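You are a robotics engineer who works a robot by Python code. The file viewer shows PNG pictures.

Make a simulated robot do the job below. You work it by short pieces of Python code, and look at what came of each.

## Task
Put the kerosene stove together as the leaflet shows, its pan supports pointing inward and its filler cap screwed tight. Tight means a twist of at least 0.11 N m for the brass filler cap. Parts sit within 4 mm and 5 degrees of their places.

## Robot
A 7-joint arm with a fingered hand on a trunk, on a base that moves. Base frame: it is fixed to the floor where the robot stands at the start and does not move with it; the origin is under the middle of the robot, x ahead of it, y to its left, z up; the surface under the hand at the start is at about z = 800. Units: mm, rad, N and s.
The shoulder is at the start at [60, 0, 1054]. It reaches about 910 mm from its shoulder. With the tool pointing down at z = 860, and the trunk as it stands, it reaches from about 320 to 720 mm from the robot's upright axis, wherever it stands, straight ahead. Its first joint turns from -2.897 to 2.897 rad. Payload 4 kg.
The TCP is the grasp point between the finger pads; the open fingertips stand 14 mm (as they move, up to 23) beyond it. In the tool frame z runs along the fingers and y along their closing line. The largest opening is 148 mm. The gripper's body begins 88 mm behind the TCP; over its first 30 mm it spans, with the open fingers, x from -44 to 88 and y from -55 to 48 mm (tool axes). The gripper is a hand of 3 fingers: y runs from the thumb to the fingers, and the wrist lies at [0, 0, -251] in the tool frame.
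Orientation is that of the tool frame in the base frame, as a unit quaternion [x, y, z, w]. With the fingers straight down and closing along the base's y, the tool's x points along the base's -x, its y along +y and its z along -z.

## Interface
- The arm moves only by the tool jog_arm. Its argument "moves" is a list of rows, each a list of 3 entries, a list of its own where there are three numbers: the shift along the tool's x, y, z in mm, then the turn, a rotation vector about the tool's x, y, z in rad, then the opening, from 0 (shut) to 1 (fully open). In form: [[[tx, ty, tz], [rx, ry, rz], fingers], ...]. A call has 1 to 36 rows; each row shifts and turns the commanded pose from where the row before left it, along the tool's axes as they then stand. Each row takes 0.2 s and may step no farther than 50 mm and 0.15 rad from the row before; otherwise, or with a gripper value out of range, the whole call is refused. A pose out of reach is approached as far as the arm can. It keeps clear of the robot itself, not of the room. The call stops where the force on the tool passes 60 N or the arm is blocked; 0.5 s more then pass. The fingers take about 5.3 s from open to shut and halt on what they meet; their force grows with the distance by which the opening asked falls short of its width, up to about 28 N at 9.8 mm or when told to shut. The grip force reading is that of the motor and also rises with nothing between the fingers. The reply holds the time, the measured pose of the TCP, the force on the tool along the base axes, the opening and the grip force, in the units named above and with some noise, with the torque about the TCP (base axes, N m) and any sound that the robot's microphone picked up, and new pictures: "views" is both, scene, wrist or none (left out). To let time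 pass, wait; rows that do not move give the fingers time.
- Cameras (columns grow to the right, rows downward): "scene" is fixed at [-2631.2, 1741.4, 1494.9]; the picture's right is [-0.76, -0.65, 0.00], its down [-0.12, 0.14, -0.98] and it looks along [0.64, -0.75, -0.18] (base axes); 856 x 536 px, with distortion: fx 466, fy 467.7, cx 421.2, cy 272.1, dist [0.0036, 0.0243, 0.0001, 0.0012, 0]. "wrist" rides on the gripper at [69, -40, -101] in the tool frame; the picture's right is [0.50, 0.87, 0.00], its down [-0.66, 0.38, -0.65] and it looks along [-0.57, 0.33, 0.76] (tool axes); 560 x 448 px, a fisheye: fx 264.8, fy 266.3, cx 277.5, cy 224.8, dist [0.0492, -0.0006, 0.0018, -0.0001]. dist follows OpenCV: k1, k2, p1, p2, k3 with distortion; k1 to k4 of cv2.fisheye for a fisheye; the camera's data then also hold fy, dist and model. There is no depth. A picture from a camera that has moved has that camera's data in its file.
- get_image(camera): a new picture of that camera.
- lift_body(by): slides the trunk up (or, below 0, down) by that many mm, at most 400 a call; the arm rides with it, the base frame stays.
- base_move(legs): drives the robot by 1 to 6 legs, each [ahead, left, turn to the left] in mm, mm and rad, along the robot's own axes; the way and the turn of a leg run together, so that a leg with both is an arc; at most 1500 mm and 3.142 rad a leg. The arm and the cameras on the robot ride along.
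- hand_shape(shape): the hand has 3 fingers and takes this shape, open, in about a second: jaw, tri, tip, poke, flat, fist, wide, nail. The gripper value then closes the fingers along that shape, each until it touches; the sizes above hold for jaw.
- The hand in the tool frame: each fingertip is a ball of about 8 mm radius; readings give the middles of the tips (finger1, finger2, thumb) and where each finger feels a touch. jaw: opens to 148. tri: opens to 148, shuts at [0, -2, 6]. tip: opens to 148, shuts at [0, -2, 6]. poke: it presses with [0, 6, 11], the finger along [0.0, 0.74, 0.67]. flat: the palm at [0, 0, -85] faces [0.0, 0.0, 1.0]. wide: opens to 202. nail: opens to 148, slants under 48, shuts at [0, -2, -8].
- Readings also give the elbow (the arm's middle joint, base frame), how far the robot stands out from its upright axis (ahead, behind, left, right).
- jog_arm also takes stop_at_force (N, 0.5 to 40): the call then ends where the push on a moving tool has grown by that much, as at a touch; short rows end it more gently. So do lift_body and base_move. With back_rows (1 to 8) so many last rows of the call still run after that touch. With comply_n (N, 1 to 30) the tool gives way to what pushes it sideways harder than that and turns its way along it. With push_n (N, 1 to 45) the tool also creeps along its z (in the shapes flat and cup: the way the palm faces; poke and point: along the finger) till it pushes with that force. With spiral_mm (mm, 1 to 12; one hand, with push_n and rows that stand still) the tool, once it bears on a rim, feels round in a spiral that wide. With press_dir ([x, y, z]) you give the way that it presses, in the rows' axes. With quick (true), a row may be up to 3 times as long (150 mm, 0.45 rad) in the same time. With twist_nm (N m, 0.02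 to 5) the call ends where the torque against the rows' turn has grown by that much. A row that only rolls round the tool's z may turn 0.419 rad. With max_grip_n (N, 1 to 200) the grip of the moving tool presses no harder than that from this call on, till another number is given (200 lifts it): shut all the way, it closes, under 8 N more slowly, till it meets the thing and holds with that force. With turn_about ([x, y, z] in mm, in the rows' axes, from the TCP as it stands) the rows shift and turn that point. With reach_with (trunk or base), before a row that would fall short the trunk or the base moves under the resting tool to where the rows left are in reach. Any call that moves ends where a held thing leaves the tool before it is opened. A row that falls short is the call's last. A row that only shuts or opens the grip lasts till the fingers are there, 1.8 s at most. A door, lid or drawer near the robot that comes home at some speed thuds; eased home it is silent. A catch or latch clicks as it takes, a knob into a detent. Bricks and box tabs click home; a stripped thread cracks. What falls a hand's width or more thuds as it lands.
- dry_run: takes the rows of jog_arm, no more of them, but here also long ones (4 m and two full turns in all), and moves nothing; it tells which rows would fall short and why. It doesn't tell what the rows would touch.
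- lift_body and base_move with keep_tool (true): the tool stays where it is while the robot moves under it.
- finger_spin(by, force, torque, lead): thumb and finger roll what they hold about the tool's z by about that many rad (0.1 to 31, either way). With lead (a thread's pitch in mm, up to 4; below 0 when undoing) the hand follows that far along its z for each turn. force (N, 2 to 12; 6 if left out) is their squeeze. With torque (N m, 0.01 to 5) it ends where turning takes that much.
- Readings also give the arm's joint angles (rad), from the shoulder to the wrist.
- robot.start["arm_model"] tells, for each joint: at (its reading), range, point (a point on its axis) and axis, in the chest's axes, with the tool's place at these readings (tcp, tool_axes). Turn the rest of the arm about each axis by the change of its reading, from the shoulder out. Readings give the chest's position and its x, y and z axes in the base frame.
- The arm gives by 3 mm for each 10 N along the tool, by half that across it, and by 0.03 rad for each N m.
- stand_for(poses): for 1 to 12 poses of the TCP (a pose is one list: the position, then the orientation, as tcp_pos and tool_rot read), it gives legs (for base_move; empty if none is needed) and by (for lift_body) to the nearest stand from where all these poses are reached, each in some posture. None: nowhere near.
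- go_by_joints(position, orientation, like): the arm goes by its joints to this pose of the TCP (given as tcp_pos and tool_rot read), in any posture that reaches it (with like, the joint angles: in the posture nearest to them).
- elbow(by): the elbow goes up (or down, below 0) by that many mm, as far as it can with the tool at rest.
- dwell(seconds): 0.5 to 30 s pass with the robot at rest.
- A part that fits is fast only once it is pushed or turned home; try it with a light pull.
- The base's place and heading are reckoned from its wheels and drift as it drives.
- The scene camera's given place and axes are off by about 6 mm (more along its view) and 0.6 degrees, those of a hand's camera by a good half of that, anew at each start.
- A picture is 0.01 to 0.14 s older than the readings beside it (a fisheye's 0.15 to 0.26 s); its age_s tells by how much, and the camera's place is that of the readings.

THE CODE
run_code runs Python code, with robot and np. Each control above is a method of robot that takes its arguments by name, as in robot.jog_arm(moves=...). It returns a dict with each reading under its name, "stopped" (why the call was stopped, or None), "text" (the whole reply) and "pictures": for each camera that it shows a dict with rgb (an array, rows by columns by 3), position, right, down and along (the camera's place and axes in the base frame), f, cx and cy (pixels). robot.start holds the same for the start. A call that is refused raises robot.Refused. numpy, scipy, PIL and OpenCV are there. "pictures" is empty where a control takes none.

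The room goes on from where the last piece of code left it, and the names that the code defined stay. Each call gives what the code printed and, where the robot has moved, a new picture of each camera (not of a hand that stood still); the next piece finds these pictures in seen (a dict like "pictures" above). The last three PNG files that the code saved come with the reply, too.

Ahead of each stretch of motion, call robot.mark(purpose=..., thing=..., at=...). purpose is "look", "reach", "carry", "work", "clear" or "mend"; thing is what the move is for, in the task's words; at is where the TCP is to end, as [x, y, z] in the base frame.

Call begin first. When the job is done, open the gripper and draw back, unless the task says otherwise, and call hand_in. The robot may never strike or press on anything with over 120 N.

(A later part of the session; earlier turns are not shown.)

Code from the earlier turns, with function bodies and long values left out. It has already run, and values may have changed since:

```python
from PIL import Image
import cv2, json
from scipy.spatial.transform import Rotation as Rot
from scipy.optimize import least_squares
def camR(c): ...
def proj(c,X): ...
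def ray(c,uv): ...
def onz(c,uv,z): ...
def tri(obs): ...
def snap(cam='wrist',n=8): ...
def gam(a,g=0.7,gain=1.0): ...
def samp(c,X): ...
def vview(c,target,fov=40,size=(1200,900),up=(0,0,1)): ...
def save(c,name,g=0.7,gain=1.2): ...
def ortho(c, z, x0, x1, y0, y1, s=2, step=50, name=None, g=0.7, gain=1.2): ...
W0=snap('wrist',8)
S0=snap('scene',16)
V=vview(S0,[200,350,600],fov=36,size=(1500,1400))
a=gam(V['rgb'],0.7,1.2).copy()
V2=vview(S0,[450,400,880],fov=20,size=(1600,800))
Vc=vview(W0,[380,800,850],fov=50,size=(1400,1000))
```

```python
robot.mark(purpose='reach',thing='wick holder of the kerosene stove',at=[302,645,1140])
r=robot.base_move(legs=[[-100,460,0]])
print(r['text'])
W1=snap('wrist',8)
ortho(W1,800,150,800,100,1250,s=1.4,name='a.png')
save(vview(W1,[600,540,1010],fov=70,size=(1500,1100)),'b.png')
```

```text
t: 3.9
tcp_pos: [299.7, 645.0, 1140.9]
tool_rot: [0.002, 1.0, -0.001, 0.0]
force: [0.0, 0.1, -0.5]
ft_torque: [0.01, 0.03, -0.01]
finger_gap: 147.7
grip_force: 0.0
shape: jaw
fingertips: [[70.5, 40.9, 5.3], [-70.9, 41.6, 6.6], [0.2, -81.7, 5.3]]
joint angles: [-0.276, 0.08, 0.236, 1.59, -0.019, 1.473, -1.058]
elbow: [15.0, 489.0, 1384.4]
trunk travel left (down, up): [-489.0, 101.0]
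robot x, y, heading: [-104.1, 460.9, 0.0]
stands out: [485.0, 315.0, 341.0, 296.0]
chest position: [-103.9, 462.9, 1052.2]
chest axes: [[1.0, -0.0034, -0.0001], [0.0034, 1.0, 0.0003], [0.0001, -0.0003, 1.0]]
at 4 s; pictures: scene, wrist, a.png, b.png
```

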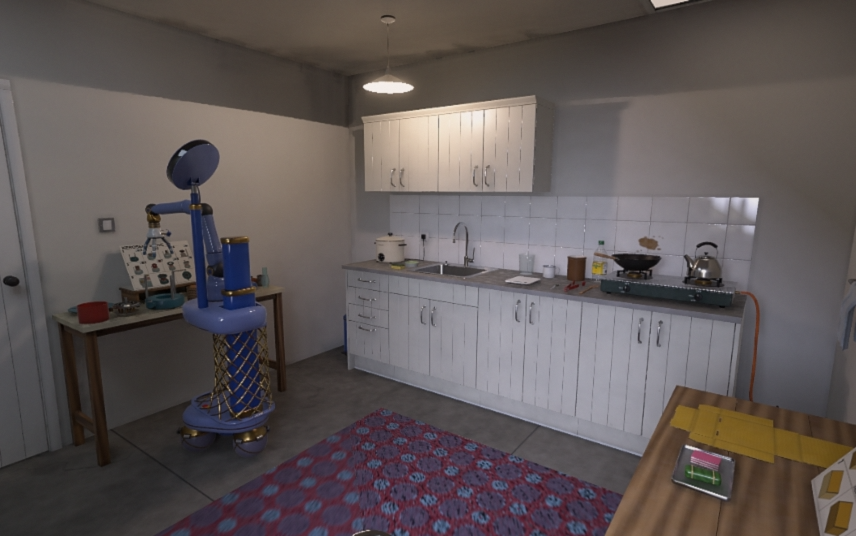

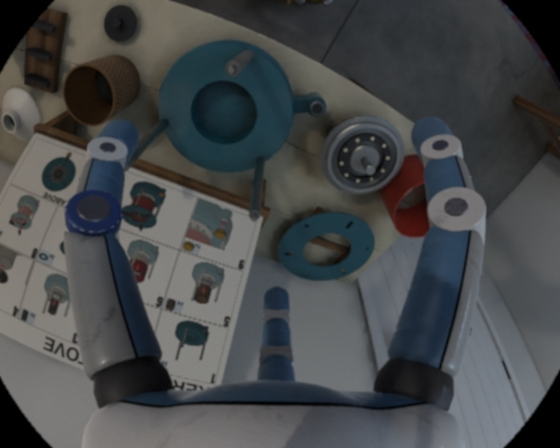

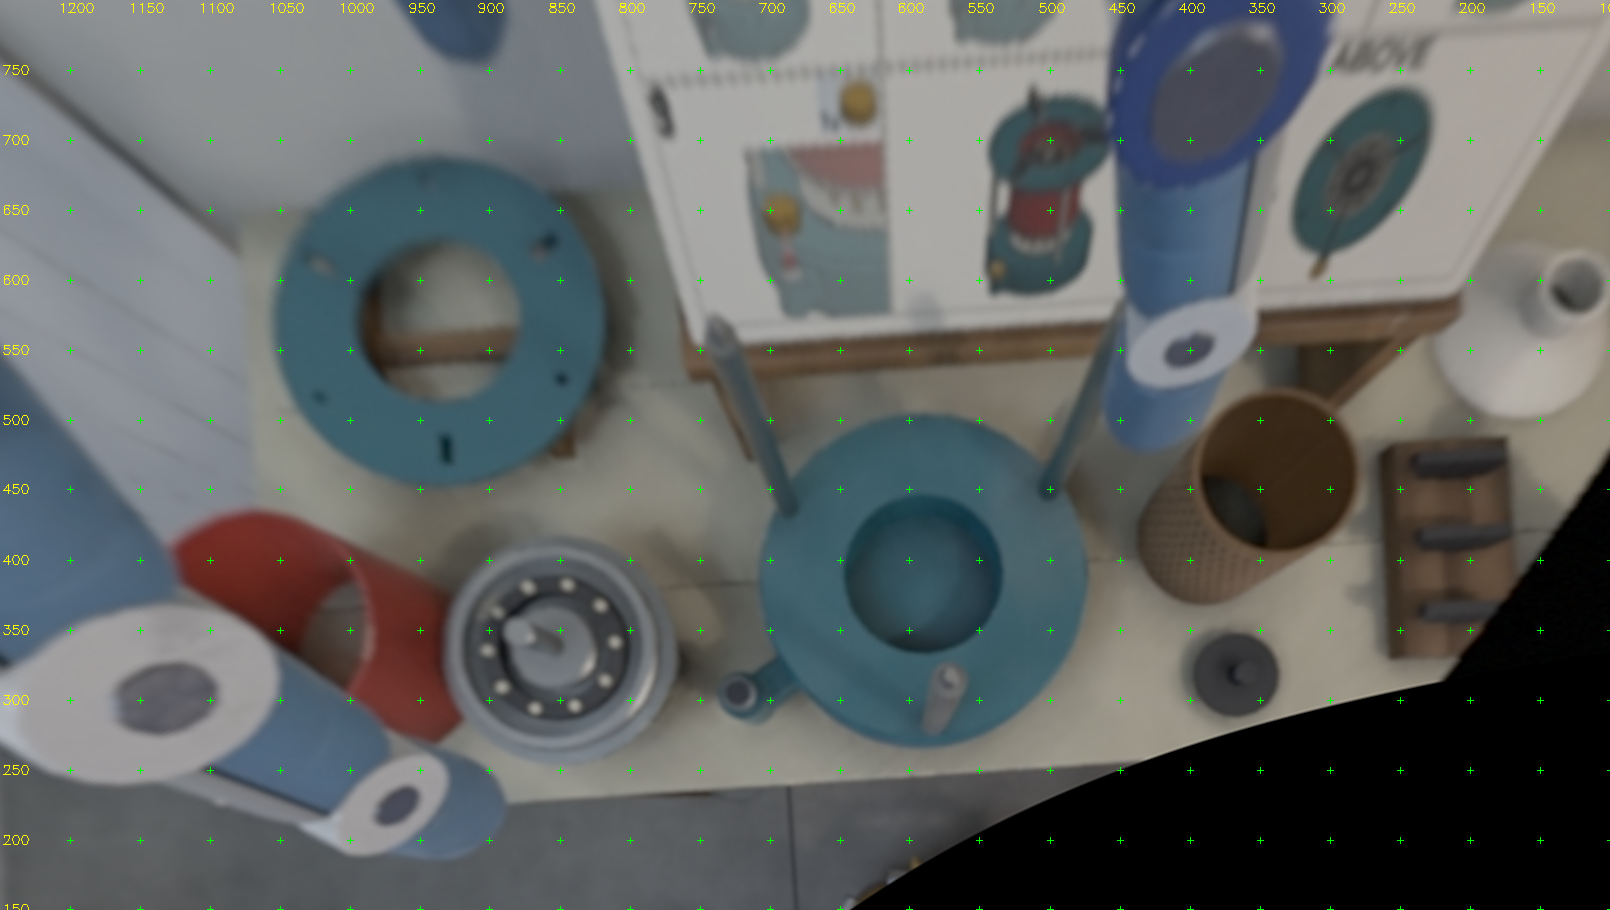

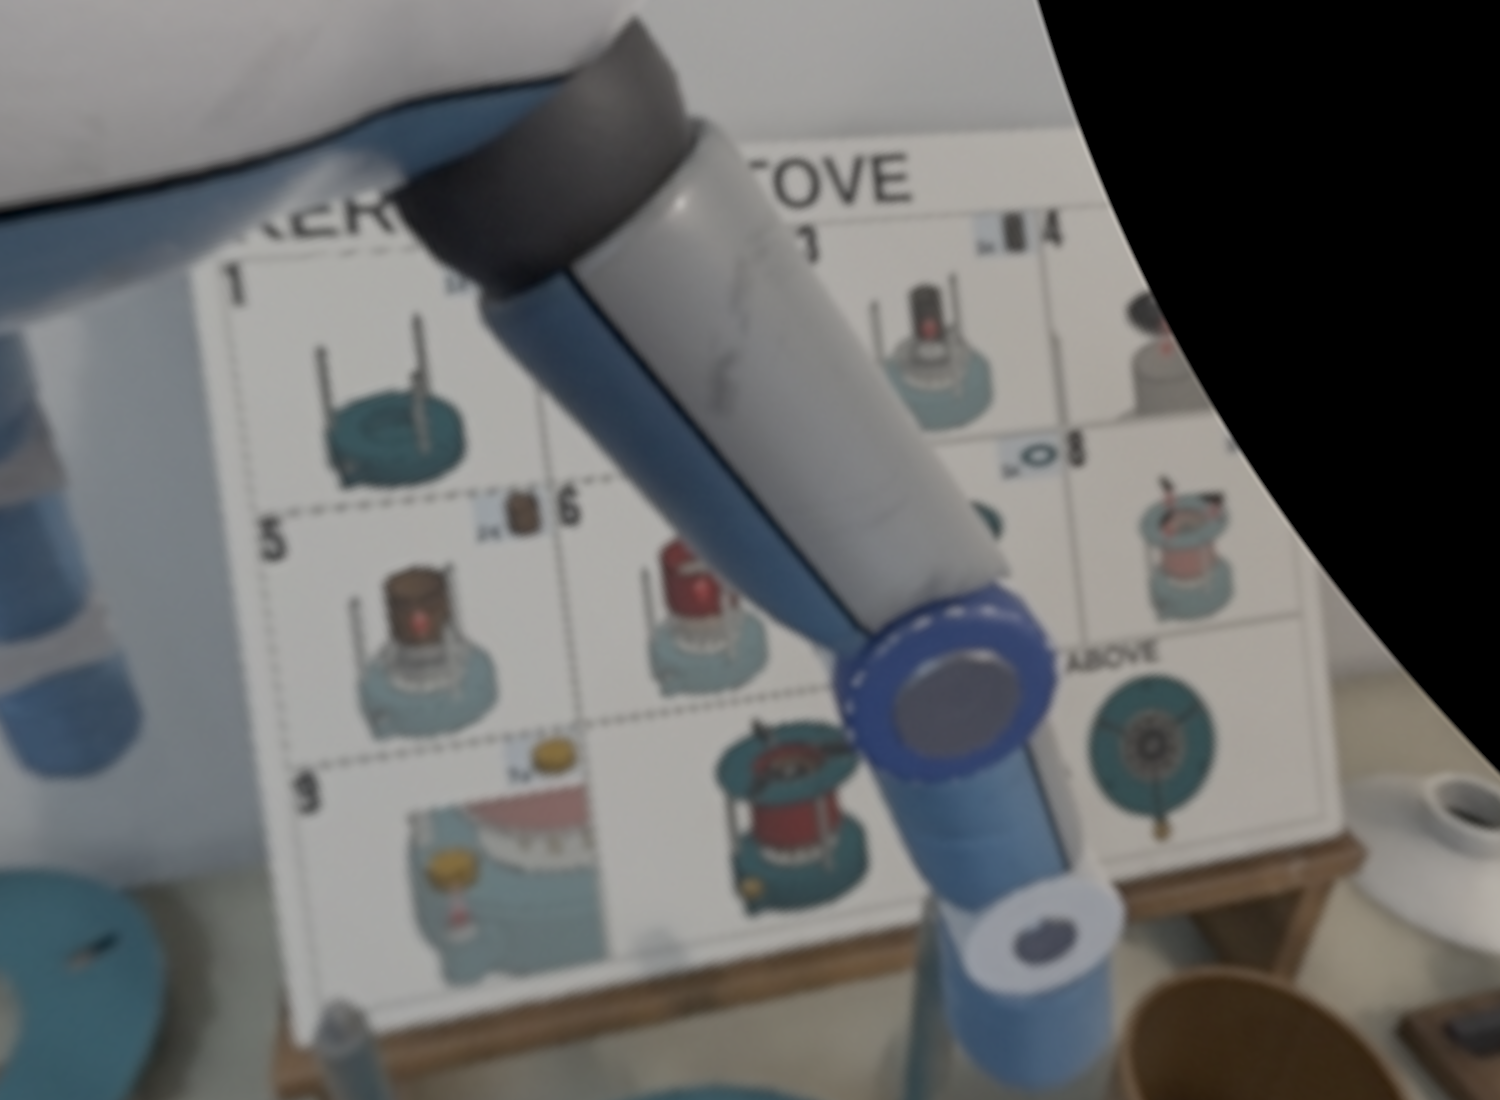

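```python
A=vview(W1,[330,825,830],fov=30,size=(1000,1000)); B=vview(W0,[330,825,830],fov=20,size=(1000,1000))
save(np.hstack([A['rgb'],B['rgb']]),'a.png',gain=1.6)
C=vview(W1,[370,600,850],fov=55,size=(1400,1300),up=(1,0,0)); save(C,'b.png',gain=1.6)
S1=snap('scene',24)
D=vview(S1,[350,780,840],fov=12,size=(1600,700)); save(D,'c.png',gain=1.6)
```

```text
at 4 s; pictures: a.png, b.png, c.png
```

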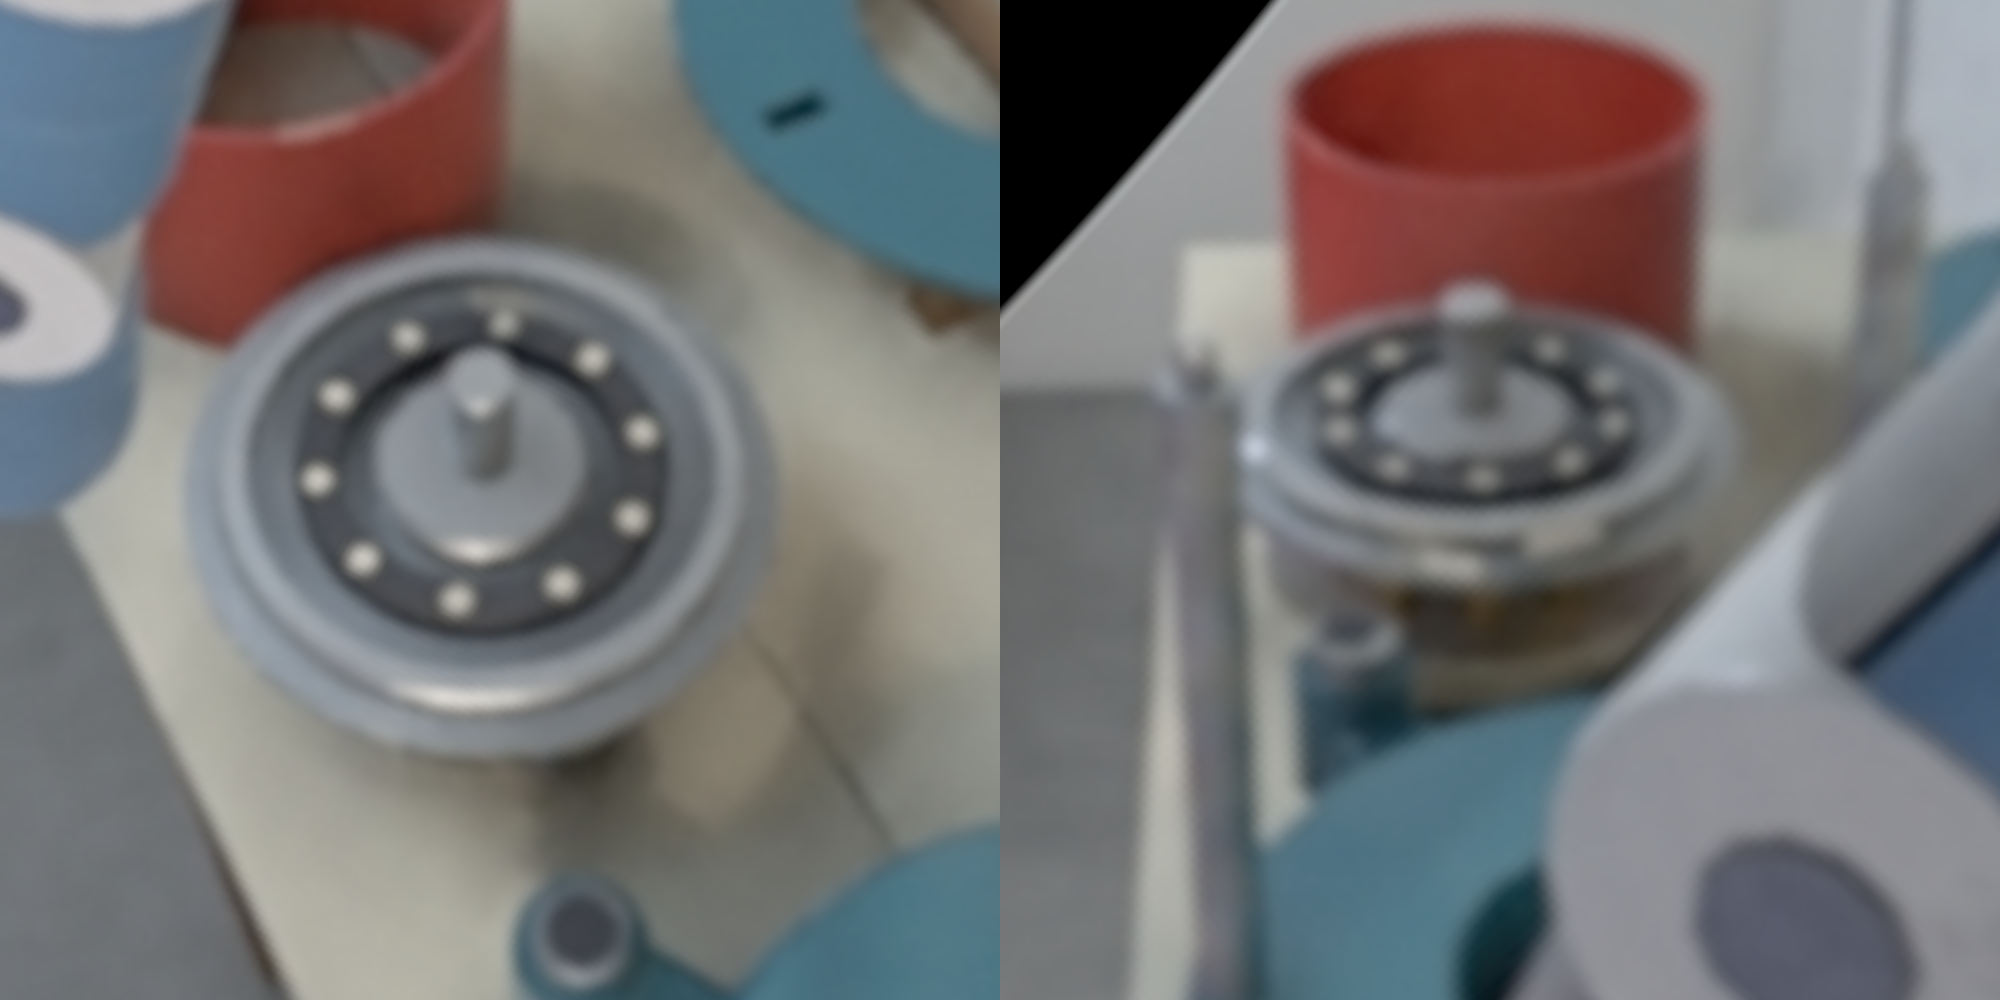

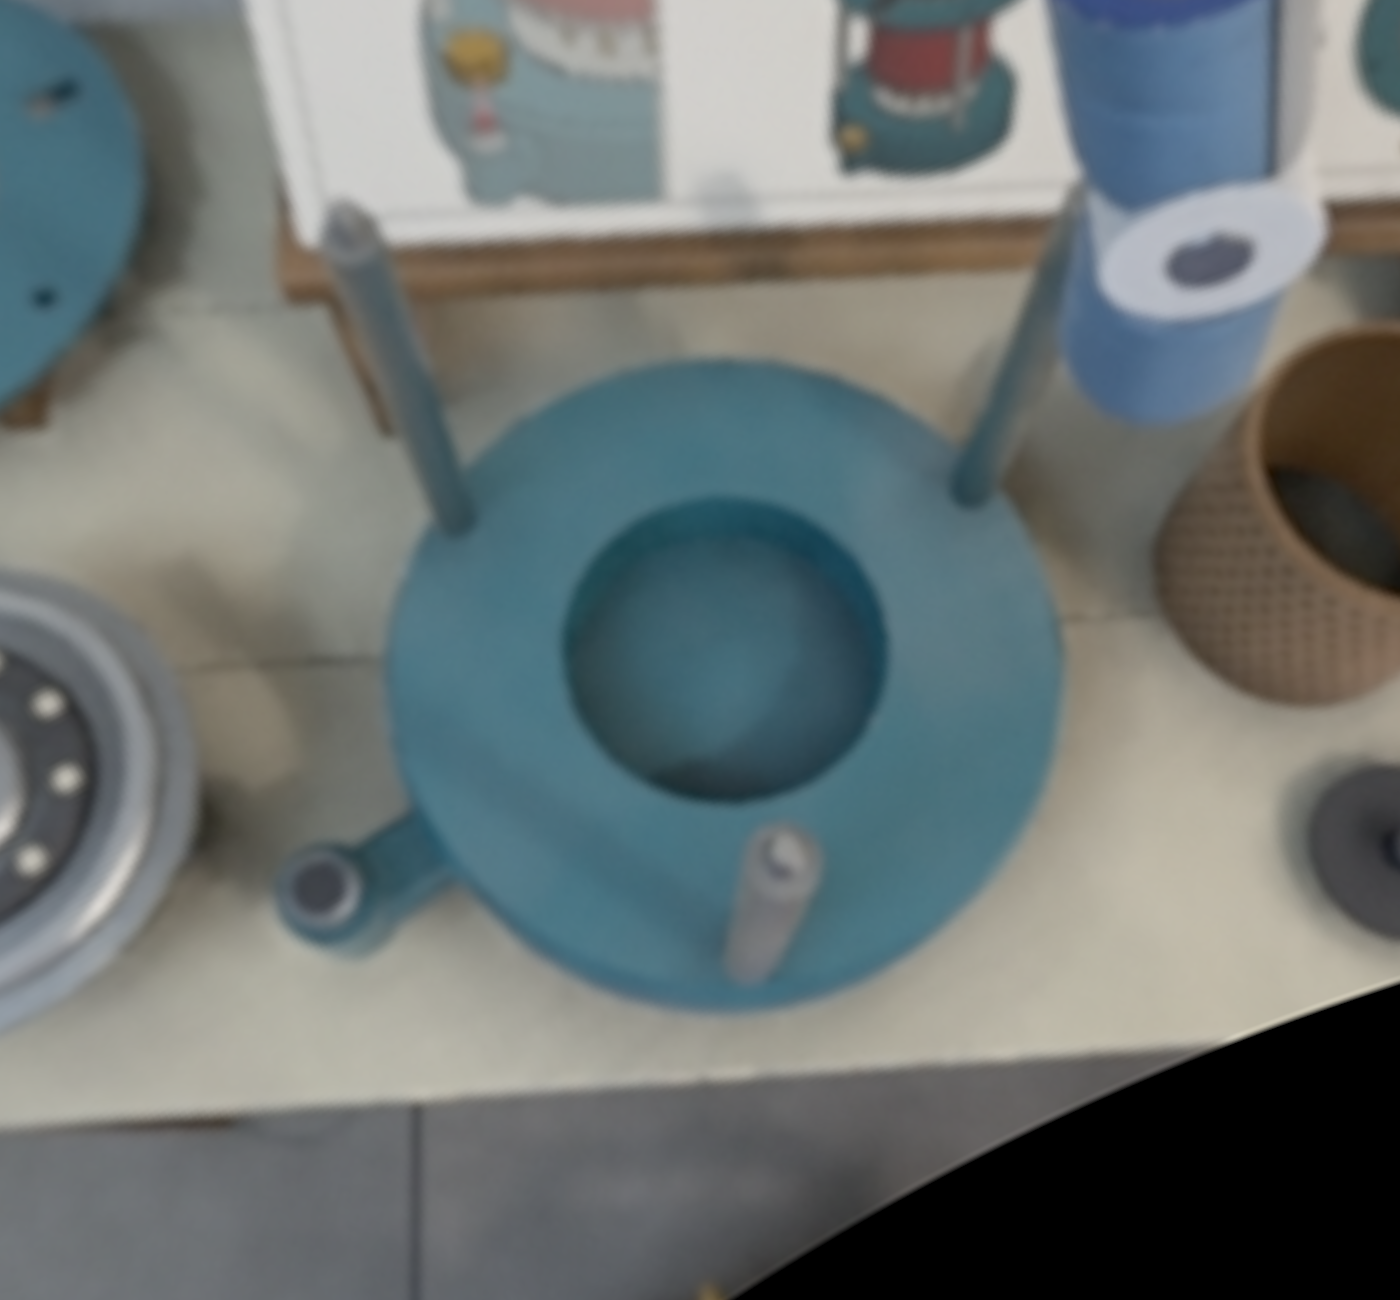

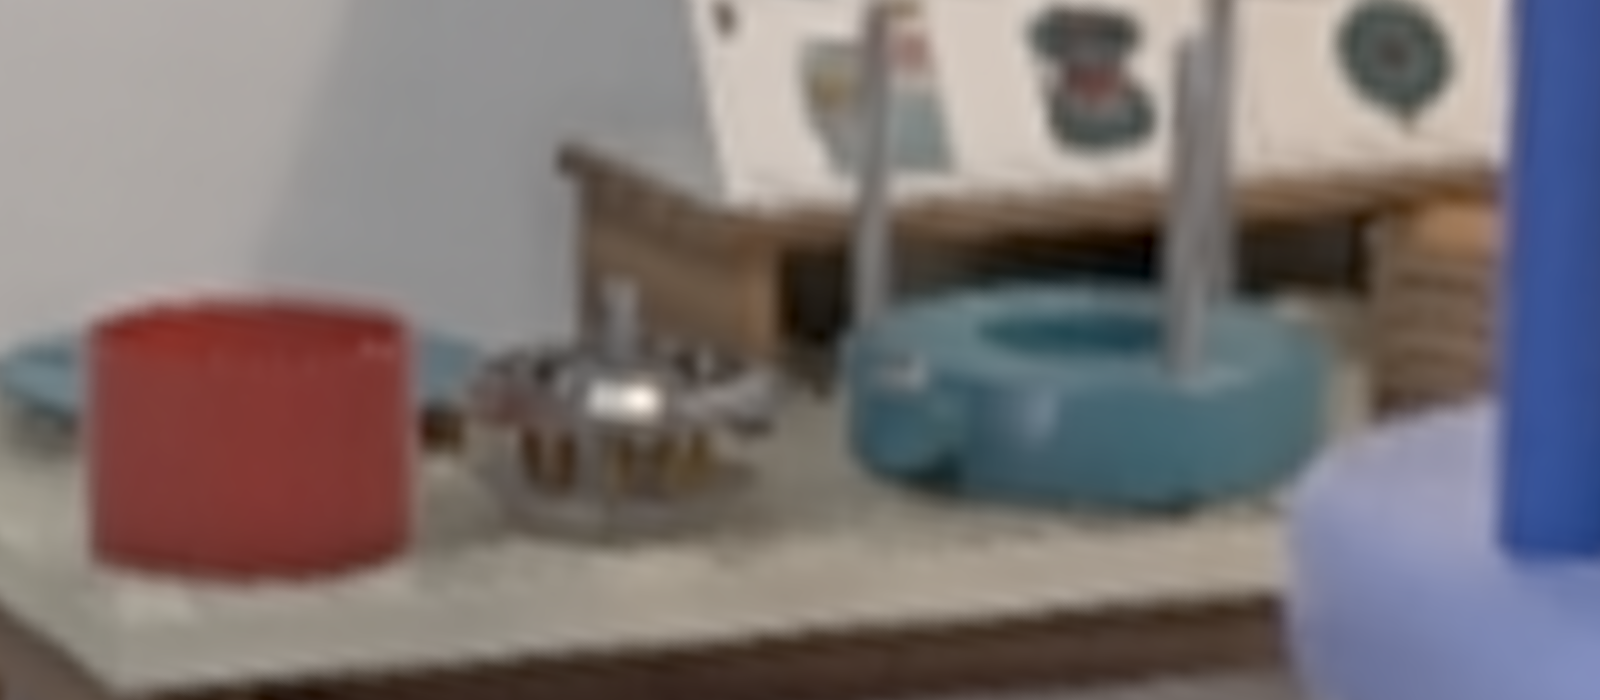

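```python
np.set_printoptions(precision=2,suppress=True)
T=lambda *o: tri([(c,np.array(uv,float)) for c,uv in o])
print('post top',T((A,(481,376)),(B,(475,300))))
print('post base',T((A,(484,462)),(B,(478,408))))
print('neck',T((A,(581,930)),(B,(352,632))))
print('leg near pin',T((C,(787,851)),(B,(193,357))))
print('leg near shoulder',T((C,(784,864)),(B,(195,388))))
print('leg left pin',T((C,(343,215)),(B,(897,152))))
print('leg near foot',T((C,(747,965)),(Vc,(466,782))))
wa=np.array([(505,323),(593,357),(642,431),(632,517),(562,583),(457,599),(362,559),(317,480),(337,396),(408,338)],float)
wb=np.array([(550,349),(604,381),(612,423),(571,461),(484,478),(394,466),(339,431),(338,387),(387,353)],float)
def fitc(P):
    P=np.asarray(P)[:,:2]; M=np.c_[2*P,np.ones(len(P))]; s=np.linalg.lstsq(M,(P**2).sum(1),rcond=None)[0]
    R=np.sqrt(s[2]+s[0]**2+s[1]**2); return np.array([s[0],s[1],R,np.std(np.linalg.norm(P-s[:2],axis=1))])
for z in (845,850,855,860,865,870): print(z,fitc(onz(A,wa,z)),fitc(onz(B,wb,z)))
print('spreader',T((W0,(1191/3-.33,303/3-.33)),(W1,(120.5,23))))
```

```text
post top (array([323.43, 820.99, 894.92]), [array([-0.4,  0.3]), array([ 0.4, -0.2])])
post base (array([323.47, 818.68, 862.79]), [array([ 1.9, -1.7]), array([-2.1,  0.9])])
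neck (array([294.84, 706.29, 864.45]), [array([ 2. , -1.7]), array([-2.1,  0.7])])
leg near pin (array([ 277.01,  586.35, 1003.15]), [array([0.1, 0.4]), array([ 0.4, -0.1])])
leg near shoulder (array([276.46, 586.55, 996.63]), [array([-0.6, -2.5]), array([-2.5,  0.6])])
leg left pin (array([ 412.05,  676.98, 1002.55]), [array([0.2, 0.8]), array([ 0.6, -0.5])])
leg near foot (array([274.91, 586.99, 855.03]), [array([-0.4, -1.6]), array([-1.1,  0.3])])
845 [327.48 830.6   40.93   0.2 ] [322.36 852.46  40.84   0.34]
850 [326.25 827.73  40.41   0.19] [322.5  843.5   40.32   0.33]
855 [325.01 824.86  39.89   0.19] [322.65 834.54  39.8    0.33]
860 [323.77 822.    39.37   0.19] [322.79 825.57  39.29   0.32]
865 [322.53 819.13  38.85   0.19] [322.93 816.61  38.77   0.32]
870 [321.29 816.26  38.33   0.18] [323.08 807.65  38.25   0.32]
spreader (array([318.24, 369.86, 801.57]), [array([ 0.3, -0.5]), array([-0.1,  0.6])])
at 4 s; pictures: none, as the robot has not moved
```

```python
R0=Rot.from_quat([0,1,0,0])
def Ryaw(deg): return Rot.from_euler('z',deg,degrees=True)*R0
ST={'r':r,'g':1.0}
def pose(): return np.array(ST['r']['tcp_pos'],float),Rot.from_quat(ST['r']['tool_rot'])
def show(r):
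    p,R=np.array(r['tcp_pos']),Rot.from_quat(r['tool_rot'])
    e=(R*R0.inv()).as_euler('zyx',degrees=True)
    print('t',r['t'],'pos',p,'yaw,ry,rx',e,'F',r['force'],'M',r['ft_torque'],'gap',r['finger_gap'],'gf',r['grip_force'],'STOP',r['stopped'])
    known={'stopped','t','tcp_pos','tool_rot','force','ft_torque','finger_gap','grip_force','shape','elbow','stands out','chest position','chest axes','text','pictures','trunk travel left (down, up)'}
    print('   ',{k:v for k,v in r.items() if k not in known})
def plan(wps,v=35,w=0.12,blend=40,acc=12,start=None):
    # wps: list of (pos,Rot or None,grip or None); corners rounded, eased ends
    p,R=start if start else pose(); g=ST['g']
    P=[p];Rs=[R];G=[g]
    for a,b,c in wps:
        P.append(np.array(a,float));Rs.append(b if b is not None else Rs[-1]);G.append(c if c is not None else G[-1])
    L=[max(np.linalg.norm(P[i+1]-P[i]),(Rs[i].inv()*Rs[i+1]).magnitude()/w*v,abs(G[i+1]-G[i])*26*v,1e-3) for i in range(len(P)-1)]
    S=np.r_[0,np.cumsum(L)]; tot=S[-1]
    n=1
    while True:
        st=np.minimum(v,acc*np.minimum(np.arange(1,n+1),np.arange(n,0,-1)))
        if st.sum()>=tot: break
        n+=1
    s=np.cumsum(st)*tot/st.sum(); s[-1]=tot
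    from scipy.spatial.transform import Slerp
    sl=Slerp(S,Rot.concatenate(Rs)); P=np.array(P)
    rows=[];pp,RR=p,R
    for x in s:
        b=min(blend,x,tot-x); xs=np.linspace(x-b,x+b,21)
        q=np.array([np.interp(xs,S,P[:,k]).mean() for k in range(3)]); Q=sl(min(x,tot))
        rows.append([RR.inv().apply(q-pp).tolist(),(RR.inv()*Q).as_rotvec().tolist(),float(np.clip(np.interp(x,S,G),0,1))]); pp,RR=q,Q
    return rows
def jog(rows,quiet=False,**k):
    for i in range(0,len(rows),36):
        r=robot.jog_arm(moves=rows[i:i+36],**k); ST['r']=r; ST['g']=rows[min(i+35,len(rows)-1)][2]
        if r['stopped']: break
    if not quiet: show(r)
    return r
def go(wps,v=35,w=0.12,blend=40,acc=12,**k): return jog(plan(wps,v,w,blend,acc),**k)
def dry(wps,**k):
    p,R=pose();rows=[]
    for a,b,c in wps:
        a=np.array(a,float);b=b if b is not None else R
        rows.append([R.inv().apply(a-p).tolist(),(R.inv()*b).as_rotvec().tolist(),ST['g']]);p,R=a,b
    print(robot.dry_run(moves=rows)['text'])
q=robot.get_image(camera='wrist'); print(q.keys())
for i in range(4):
    c=robot.get_image(camera='wrist')['pictures']['wrist']; print(c['position'],np.round(c['along'],4).tolist())
dry([([323,821,1000],Ryaw(20),None),([323,821,885],None,None),([323,821,1110],None,None),([370,592,1110],None,None),([370,592,895],None,None)])
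```

```text
dict_keys(['stopped', 'text', 'taken', 'pictures'])
[ 229.9  604.5 1239.1] [0.5674, 0.325, -0.7566]
[ 229.9  604.5 1239.1] [0.5674, 0.325, -0.7566]
[ 229.9  604.5 1239.1] [0.5674, 0.325, -0.7566]
[ 229.9  604.5 1239.1] [0.5674, 0.325, -0.7566]
every row is in reach
fingertips at the last pose, as now bent (base frame): [[289.0, 607.0, 889.0], [422.0, 655.0, 889.0], [398.0, 516.0, 889.0]]
at 4 s; pictures: scene, wrist
```

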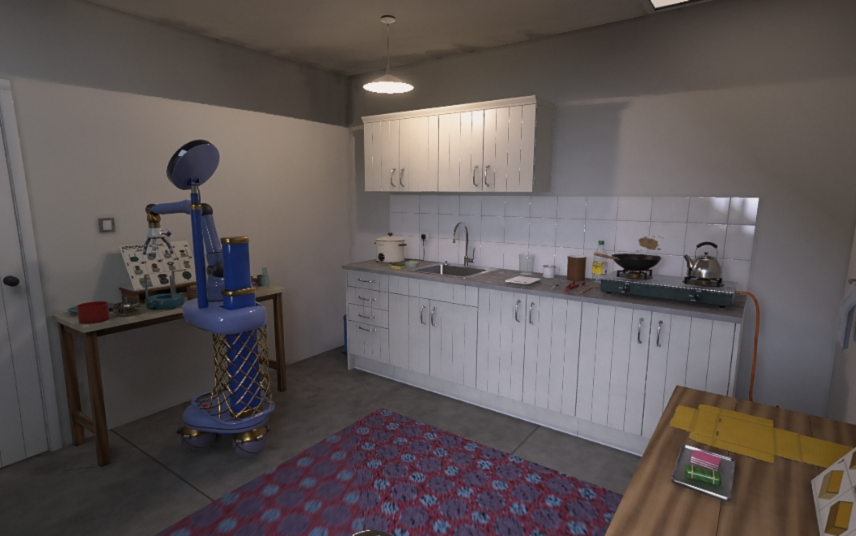

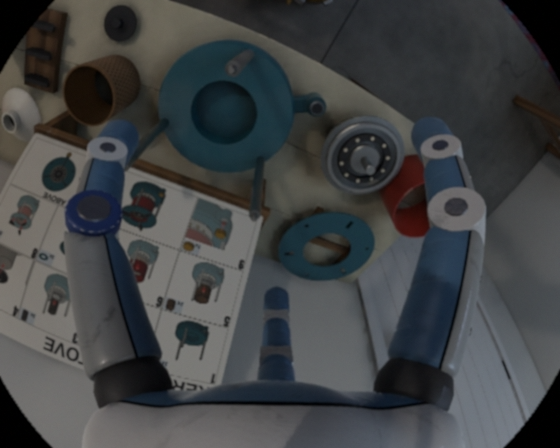

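```python
robot.mark(purpose='reach',thing='wick holder',at=[323,821,885])
r=go([([318,800,1090],Ryaw(12),0.8),([323,821,975],Ryaw(20),0.5)])
W2=snap('wrist',8); R2=r
def camintool(c,r):
    p,R=np.array(r['tcp_pos']),Rot.from_quat(r['tool_rot'])
    return R.inv().apply(c['position']-p),np.round(R.inv().apply(camR(c)),4).tolist()
print(camintool(W2,r)); print(camintool(W0,robot.start))
ortho(W2,863,220,480,620,950,s=4,step=20,name='a.png',gain=1.5)
save(vview(W2,[600,600,1010],fov=70,size=(1500,1100)),'b.png')
```

```text
t 7.4 pos [322.4 821.7 975.6] yaw,ry,rx [19.92  0.   -0.  ] F [0.5, -0.3, 0.0] M [-0.02, 0.02, 0.01] gap 71.3 gf 0.1 STOP None
    {'fingertips': [[36.6, 20.7, 4.2], [-37.1, 20.8, 5.0], [0.2, -43.7, 5.6]], 'joint angles': [-0.529, 0.557, 0.368, 1.461, -0.208, 1.161, -0.993], "joints allow a turn about the tool's z of": [4.712, -2.443], 'robot x, y, heading': [-104.0, 460.8, 0.0]}
(array([ 69.94, -40.07, -98.4 ]), [[0.5013, 0.8652, -0.0009], [-0.6538, 0.3781, -0.6555], [-0.5669, 0.3291, 0.7552]])
(array([ 68. , -41.1, -99.9]), [[0.4997, 0.8662, 0.0004], [-0.6549, 0.3781, -0.6543], [-0.567, 0.3267, 0.7562]])
at 7 s; pictures: scene, wrist, a.png, b.png
```

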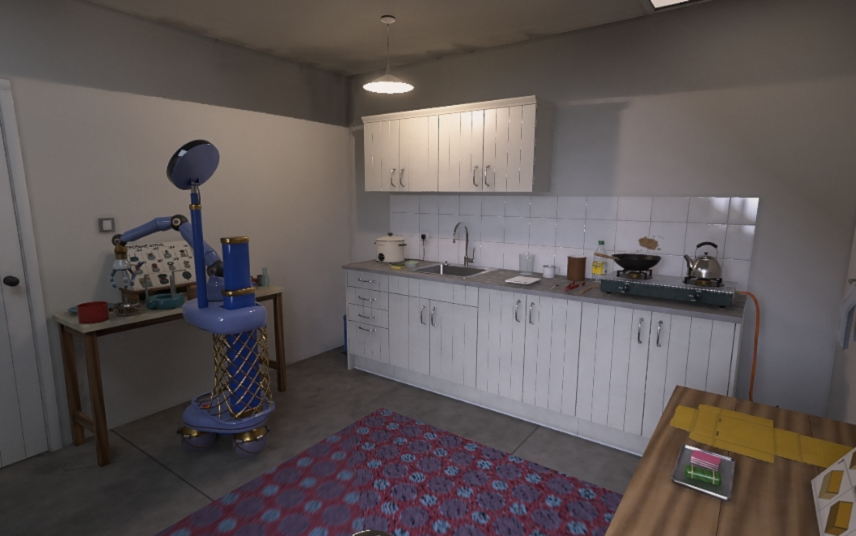

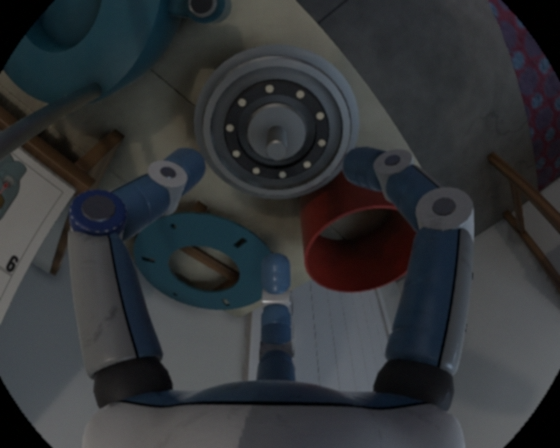

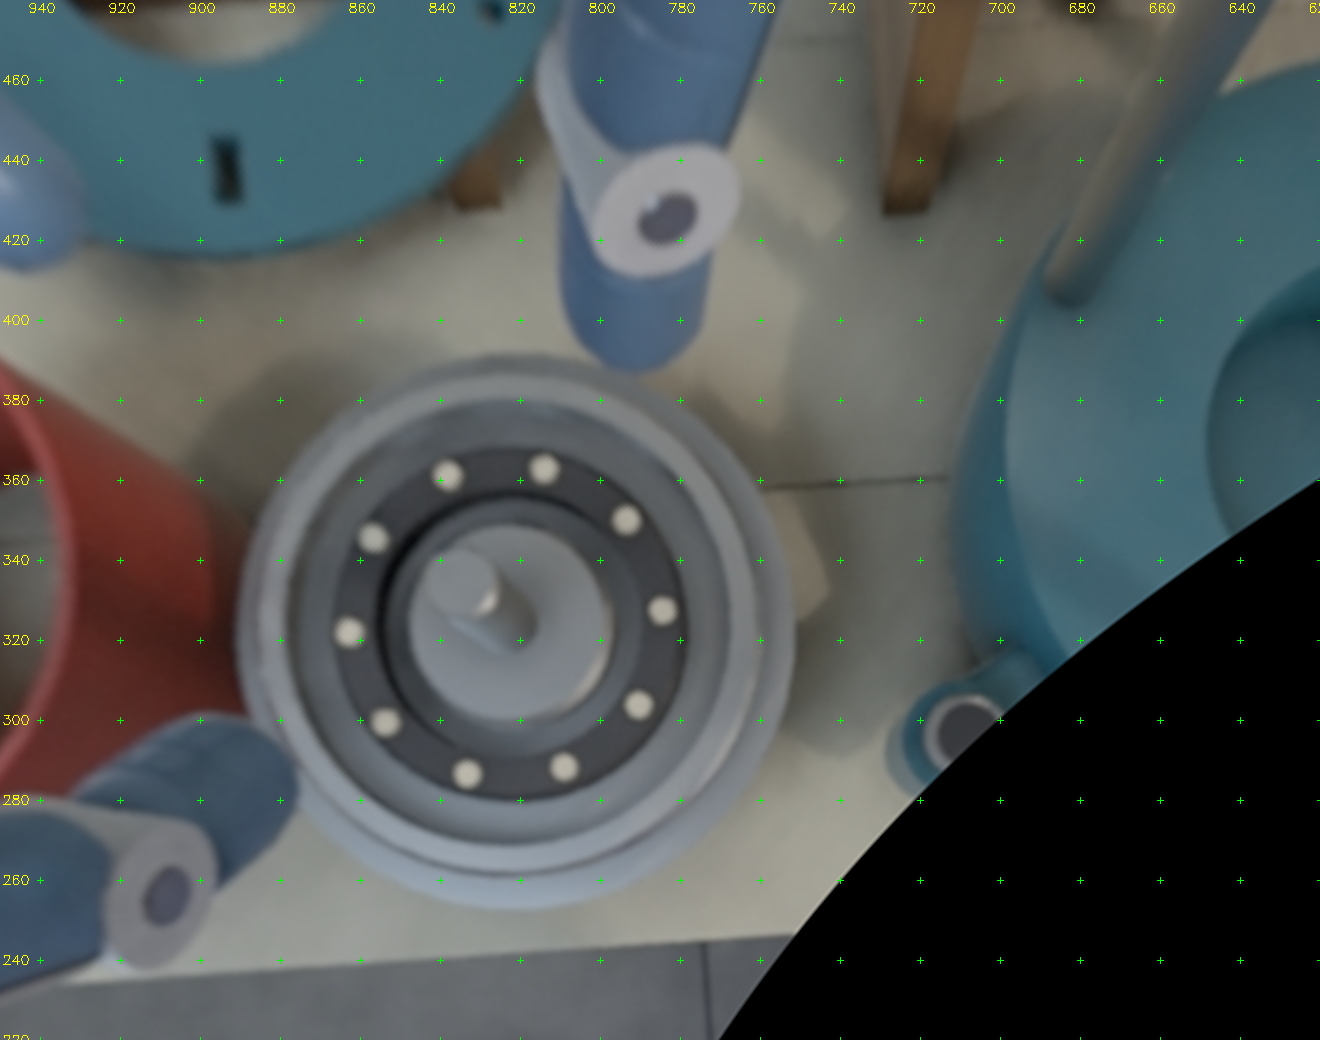

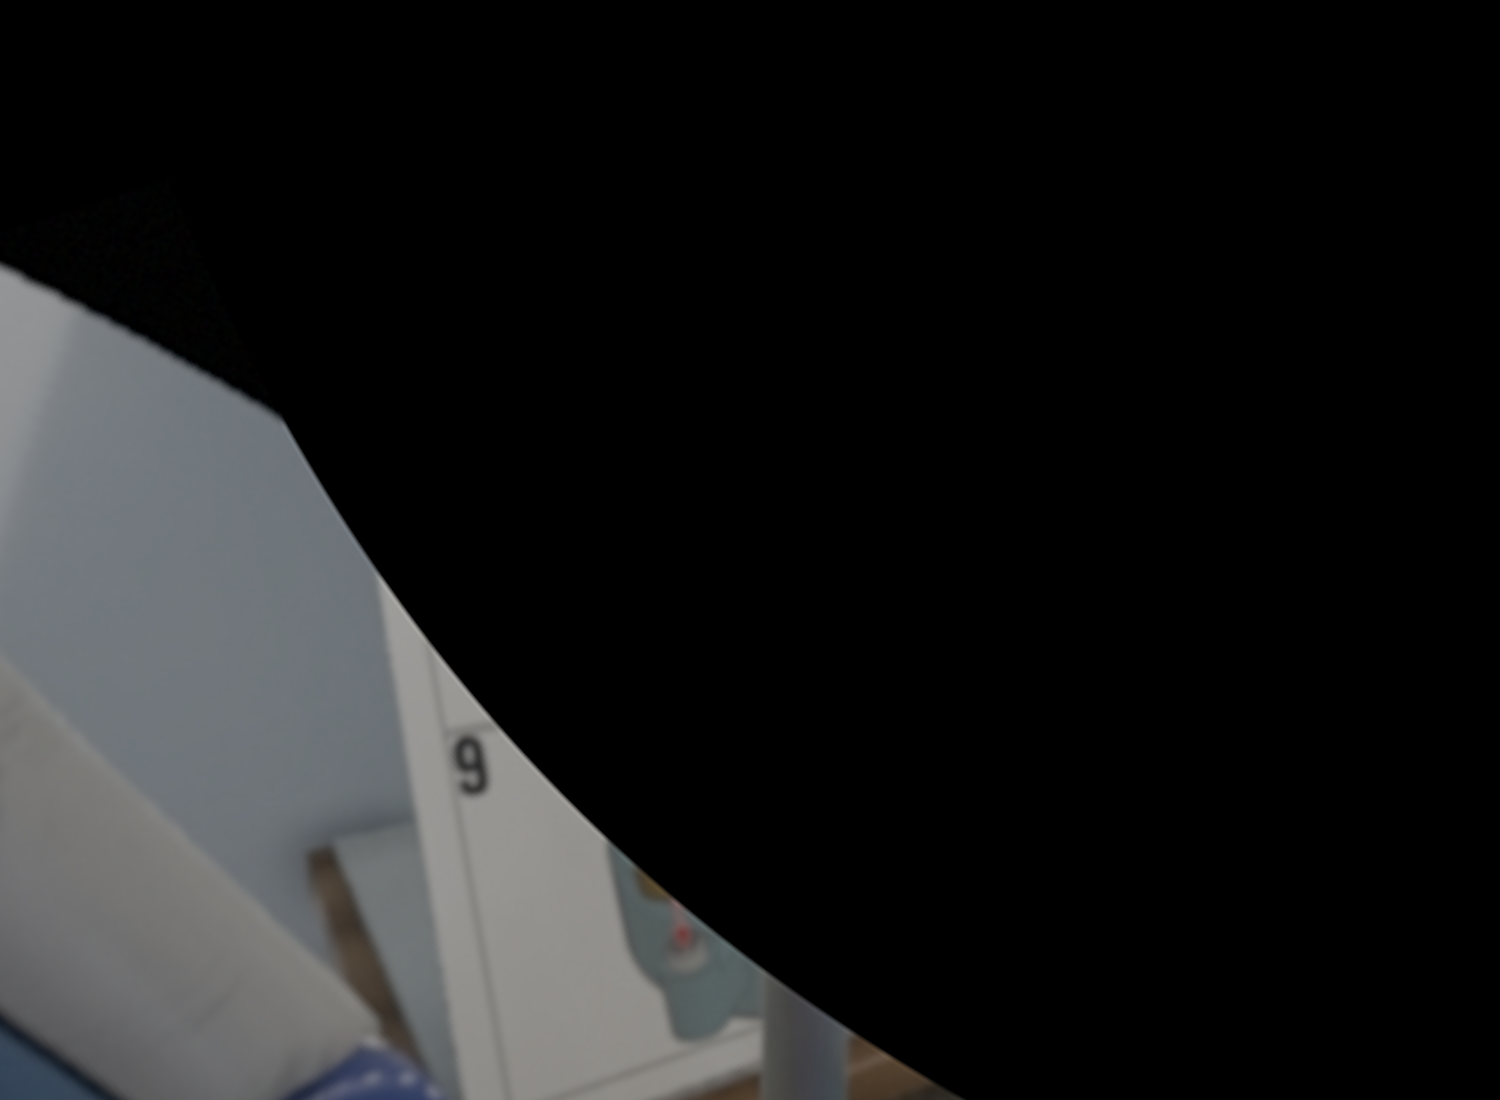

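```python
CP0=np.array([69.2,-40.3,-99.8]); CR0=np.array([[0.5,0.866,0],[-0.6547,0.378,-0.6547],[-0.567,0.3273,0.7559]])
u_,_,v_=np.linalg.svd(CR0); CR0=u_@v_
MOUNT=np.zeros(6)
def mk(c,p,R,m=None):
    m=MOUNT if m is None else m
    d=dict(c); M=R.apply(Rot.from_rotvec(m[3:]).apply(CR0))
    d['position']=np.array(p)+R.apply(CP0+m[:3]); d['right'],d['down'],d['along']=M; d['p']=np.array(p,float); d['R']=R
    return d
def tc(c,m=None): return mk(c,np.zeros(3),Rot.identity(),m)
tiles=[]
for c,tips in ((W0,robot.start['fingertips']),(W1,robot.start['fingertips']),(W2,R2['fingertips'])):
    row=[]
    for t in tips:
        v=vview(tc(c),t,fov=20,size=(450,450),up=(0,0,1)); a=gam(v['rgb'],0.7,1.8).copy()
        d=np.linalg.norm(np.array(t)-v['position']); cv2.circle(a,(225,225),int(round(v['f']*8/np.sqrt(d*d-64))),(255,255,0),1); row.append(a)
    tiles.append(np.hstack(row))
Image.fromarray(np.vstack(tiles)).save('a.png')
```

```text
at 7 s; pictures: a.png
```

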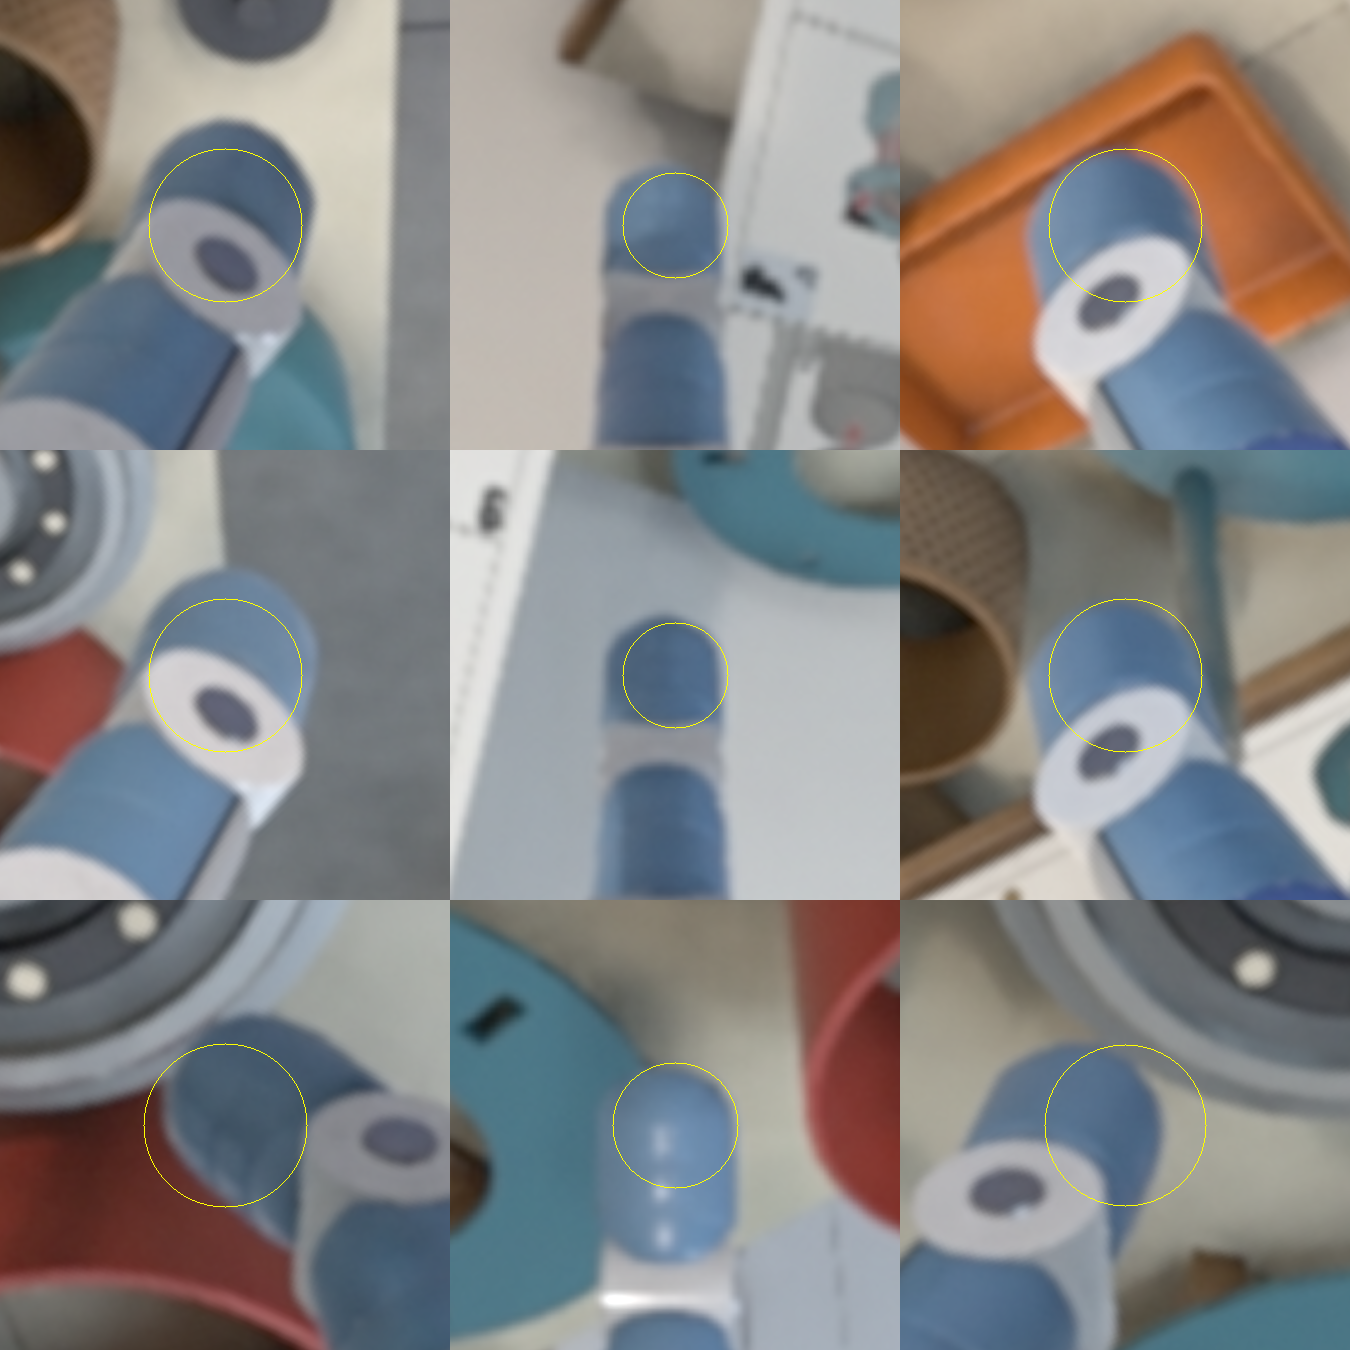

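```python
VW={};OBS=[]
def addview(n,c,r,stand):
    VW[n]=dict(c=c,p=np.array(r['tcp_pos'],float),R=Rot.from_quat(r['tool_rot']),s=stand,d=np.zeros(6))
    # blend in the picture's own pose reading
    Rc=Rot.from_matrix(camR(c).T@CR0); R=Rot.concatenate([VW[n]['R'],Rc]).mean(); VW[n]['R']=R
addview('W0',W0,robot.start,0); addview('W1',W1,dict(tcp_pos=[299.7,645.0,1140.9],tool_rot=[0.002,1,-0.001,0]),1); addview('W2',W2,R2,1)
SO={0:np.zeros(3),1:np.zeros(3)}; PIV=np.array([370,590,0.])
def cam(n,m=None,d=None,so=None):
    v=VW[n]; d=v['d'] if d is None else d; so=SO.get(v['s'],np.zeros(3)) if so is None else so
    Q=Rot.from_rotvec([0,0,so[2]]); p=Q.apply(v['p']+d[:3]-PIV)+PIV+[so[0],so[1],0]
    return mk(v['c'],p,Q*Rot.from_rotvec(d[3:])*v['R'],m)
def blob(c,X,rad,sign=1,it=4):
    X=np.array(X,float); g=np.linspace(-rad,rad,41); dx,dy=np.meshgrid(g,g); rr=np.hypot(dx,dy)
    for _ in range(it):
        I=sign*samp(c,X+np.stack([dx,dy,0*dx],-1)).mean(-1); bg=np.median(I[(rr>0.8*rad)&(rr<rad)]); pk=I[rr<0.8*rad].max()
        w=np.clip(I-(bg+0.4*(pk-bg)),0,None)*(rr<rad); X[:2]+=[(w*dx).sum()/w.sum(),(w*dy).sum()/w.sum()]
    return X
def ob(n,name,X): OBS.append((n,name,proj(cam(n),X)))
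def obv(n,name,v,uv): OBS.append((n,name,proj(VW[n]['c'],v['position']+100*ray(v,np.array(uv,float)))))
PT={}
def BA(ref,verbose=True):
    global MOUNT
    cnt={}
    for n,k,uv in OBS: cnt.setdefault(k,[]).append((n,uv))
    names=[k for k in cnt if len(cnt[k])>1]; vs=list(VW); ss=sorted({VW[n]['s'] for n in vs}-{ref}); SO[ref]=np.zeros(3)
    X0=np.array([tri([(cam(n),uv) for n,uv in cnt[k]])[0] for k in names])
    O={n:([names.index(k) for m,k,uv in OBS if m==n and k in names],np.array([uv for m,k,uv in OBS if m==n and k in names])) for n in vs}
    sm=np.array([2,2,2,.005,.005,.005]);sd=np.array([.4,.4,.4,.001,.001,.001]);s_=np.array([8,8,.015])
    def un(x):
        m=x[:6]*sm;d=x[6:6+6*len(vs)].reshape(-1,6)*sd;k=6+6*len(vs);so=dict(zip(ss,x[k:k+3*len(ss)].reshape(-1,3)*s_));so[ref]=np.zeros(3);k+=3*len(ss)
        return m,d,so,X0+x[k:].reshape(-1,3),k
    def f(x):
        m,d,so,X,k=un(x);e=[x[:k]]
        for i,n in enumerate(vs):
            if len(O[n][0]): e.append(((proj(cam(n,m,d[i],so[VW[n]['s']]),X[O[n][0]])-O[n][1])/0.25).ravel())
        return np.concatenate(e)
    s=least_squares(f,np.zeros(6+6*len(vs)+3*len(ss)+3*len(names)),loss='soft_l1',f_scale=2.5)
    m,d,so,X,k=un(s.x);MOUNT=m;SO.update(so)
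    for i,n in enumerate(vs): VW[n]['d']=d[i]
    PT.update(dict(zip(names,X)))
    cov=np.linalg.inv(s.jac.T@s.jac)
    print('mount',m[:3],np.degrees(m[3:]),'sd',np.sqrt(np.diag(cov)[:6])*sm*[1,1,1,57,57,57],'stands',{k:(np.round(v[:2],1).tolist(),round(np.degrees(v[2]),2)) for k,v in so.items()})
    for n,kk,uv in OBS:
        if kk in names:
            e=proj(cam(n),PT[kk])-uv
            if np.linalg.norm(e)>0.7: print('  res',n,kk,e)
c2=cam('W2');c1=cam('W1');c0=cam('W0')
for i in range(10):
    a=np.radians(-14+36*i); u=39.2*np.array([np.cos(a),np.sin(a),0])
    ob('W2','w%d'%i,blob(c2,np.array([324.7,823.6,863])+u,6)); ob('W1','w%d'%i,blob(c1,np.array([323,820.3,863])+u,6))
for uv in wb:
    X=onz(B,uv,863); i=int(round((np.degrees(np.arctan2(X[1]-820.3,X[0]-323))+14)/36))%10; obv('W0','w%d'%i,B,uv)
obv('W1','pinN',C,(787,851));obv('W0','pinN',B,(193,357));obv('W1','pinL',C,(343,215));obv('W0','pinL',B,(897,152))
obv('W1','post',A,(481,376));obv('W0','post',B,(475,300)); OBS.append(('W2','post',proj(W2,[480-583/4,950-463/4,863])))
obv('W1','neck',A,(581,930));obv('W0','neck',B,(350,630)); OBS.append(('W2','neck',proj(W2,[480-735/4,950-968/4,863])))
a1=ortho(c1,825,400,700,780,1080,s=3,step=20,gain=1.6);a2=ortho(c2,825,400,700,780,1080,s=3,step=20,gain=1.6)
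Image.fromarray(np.hstack([a1,a2])).save('a.png')
BA(1); print({k:PT[k] for k in('post','neck','pinN','pinL')},np.mean([PT['w%d'%i] for i in range(10)],0))
```

```text
mount [ 0.66  0.78 -0.  ] [-0.36 -0.08  0.08] sd [1.8  1.83 2.   0.11 0.22 0.24] stands {0: ([2.2, -5.3], np.float64(0.04)), 1: ([0.0, 0.0], np.float64(0.0))}
{'post': array([324.37, 824.19, 897.04]), 'neck': array([295.61, 709.85, 865.52]), 'pinN': array([ 277.78,  588.87, 1003.43]), 'pinL': array([ 413.99,  680.02, 1003.6 ])} [324.71 825.22 863.82]
at 7 s; pictures: a.png
```

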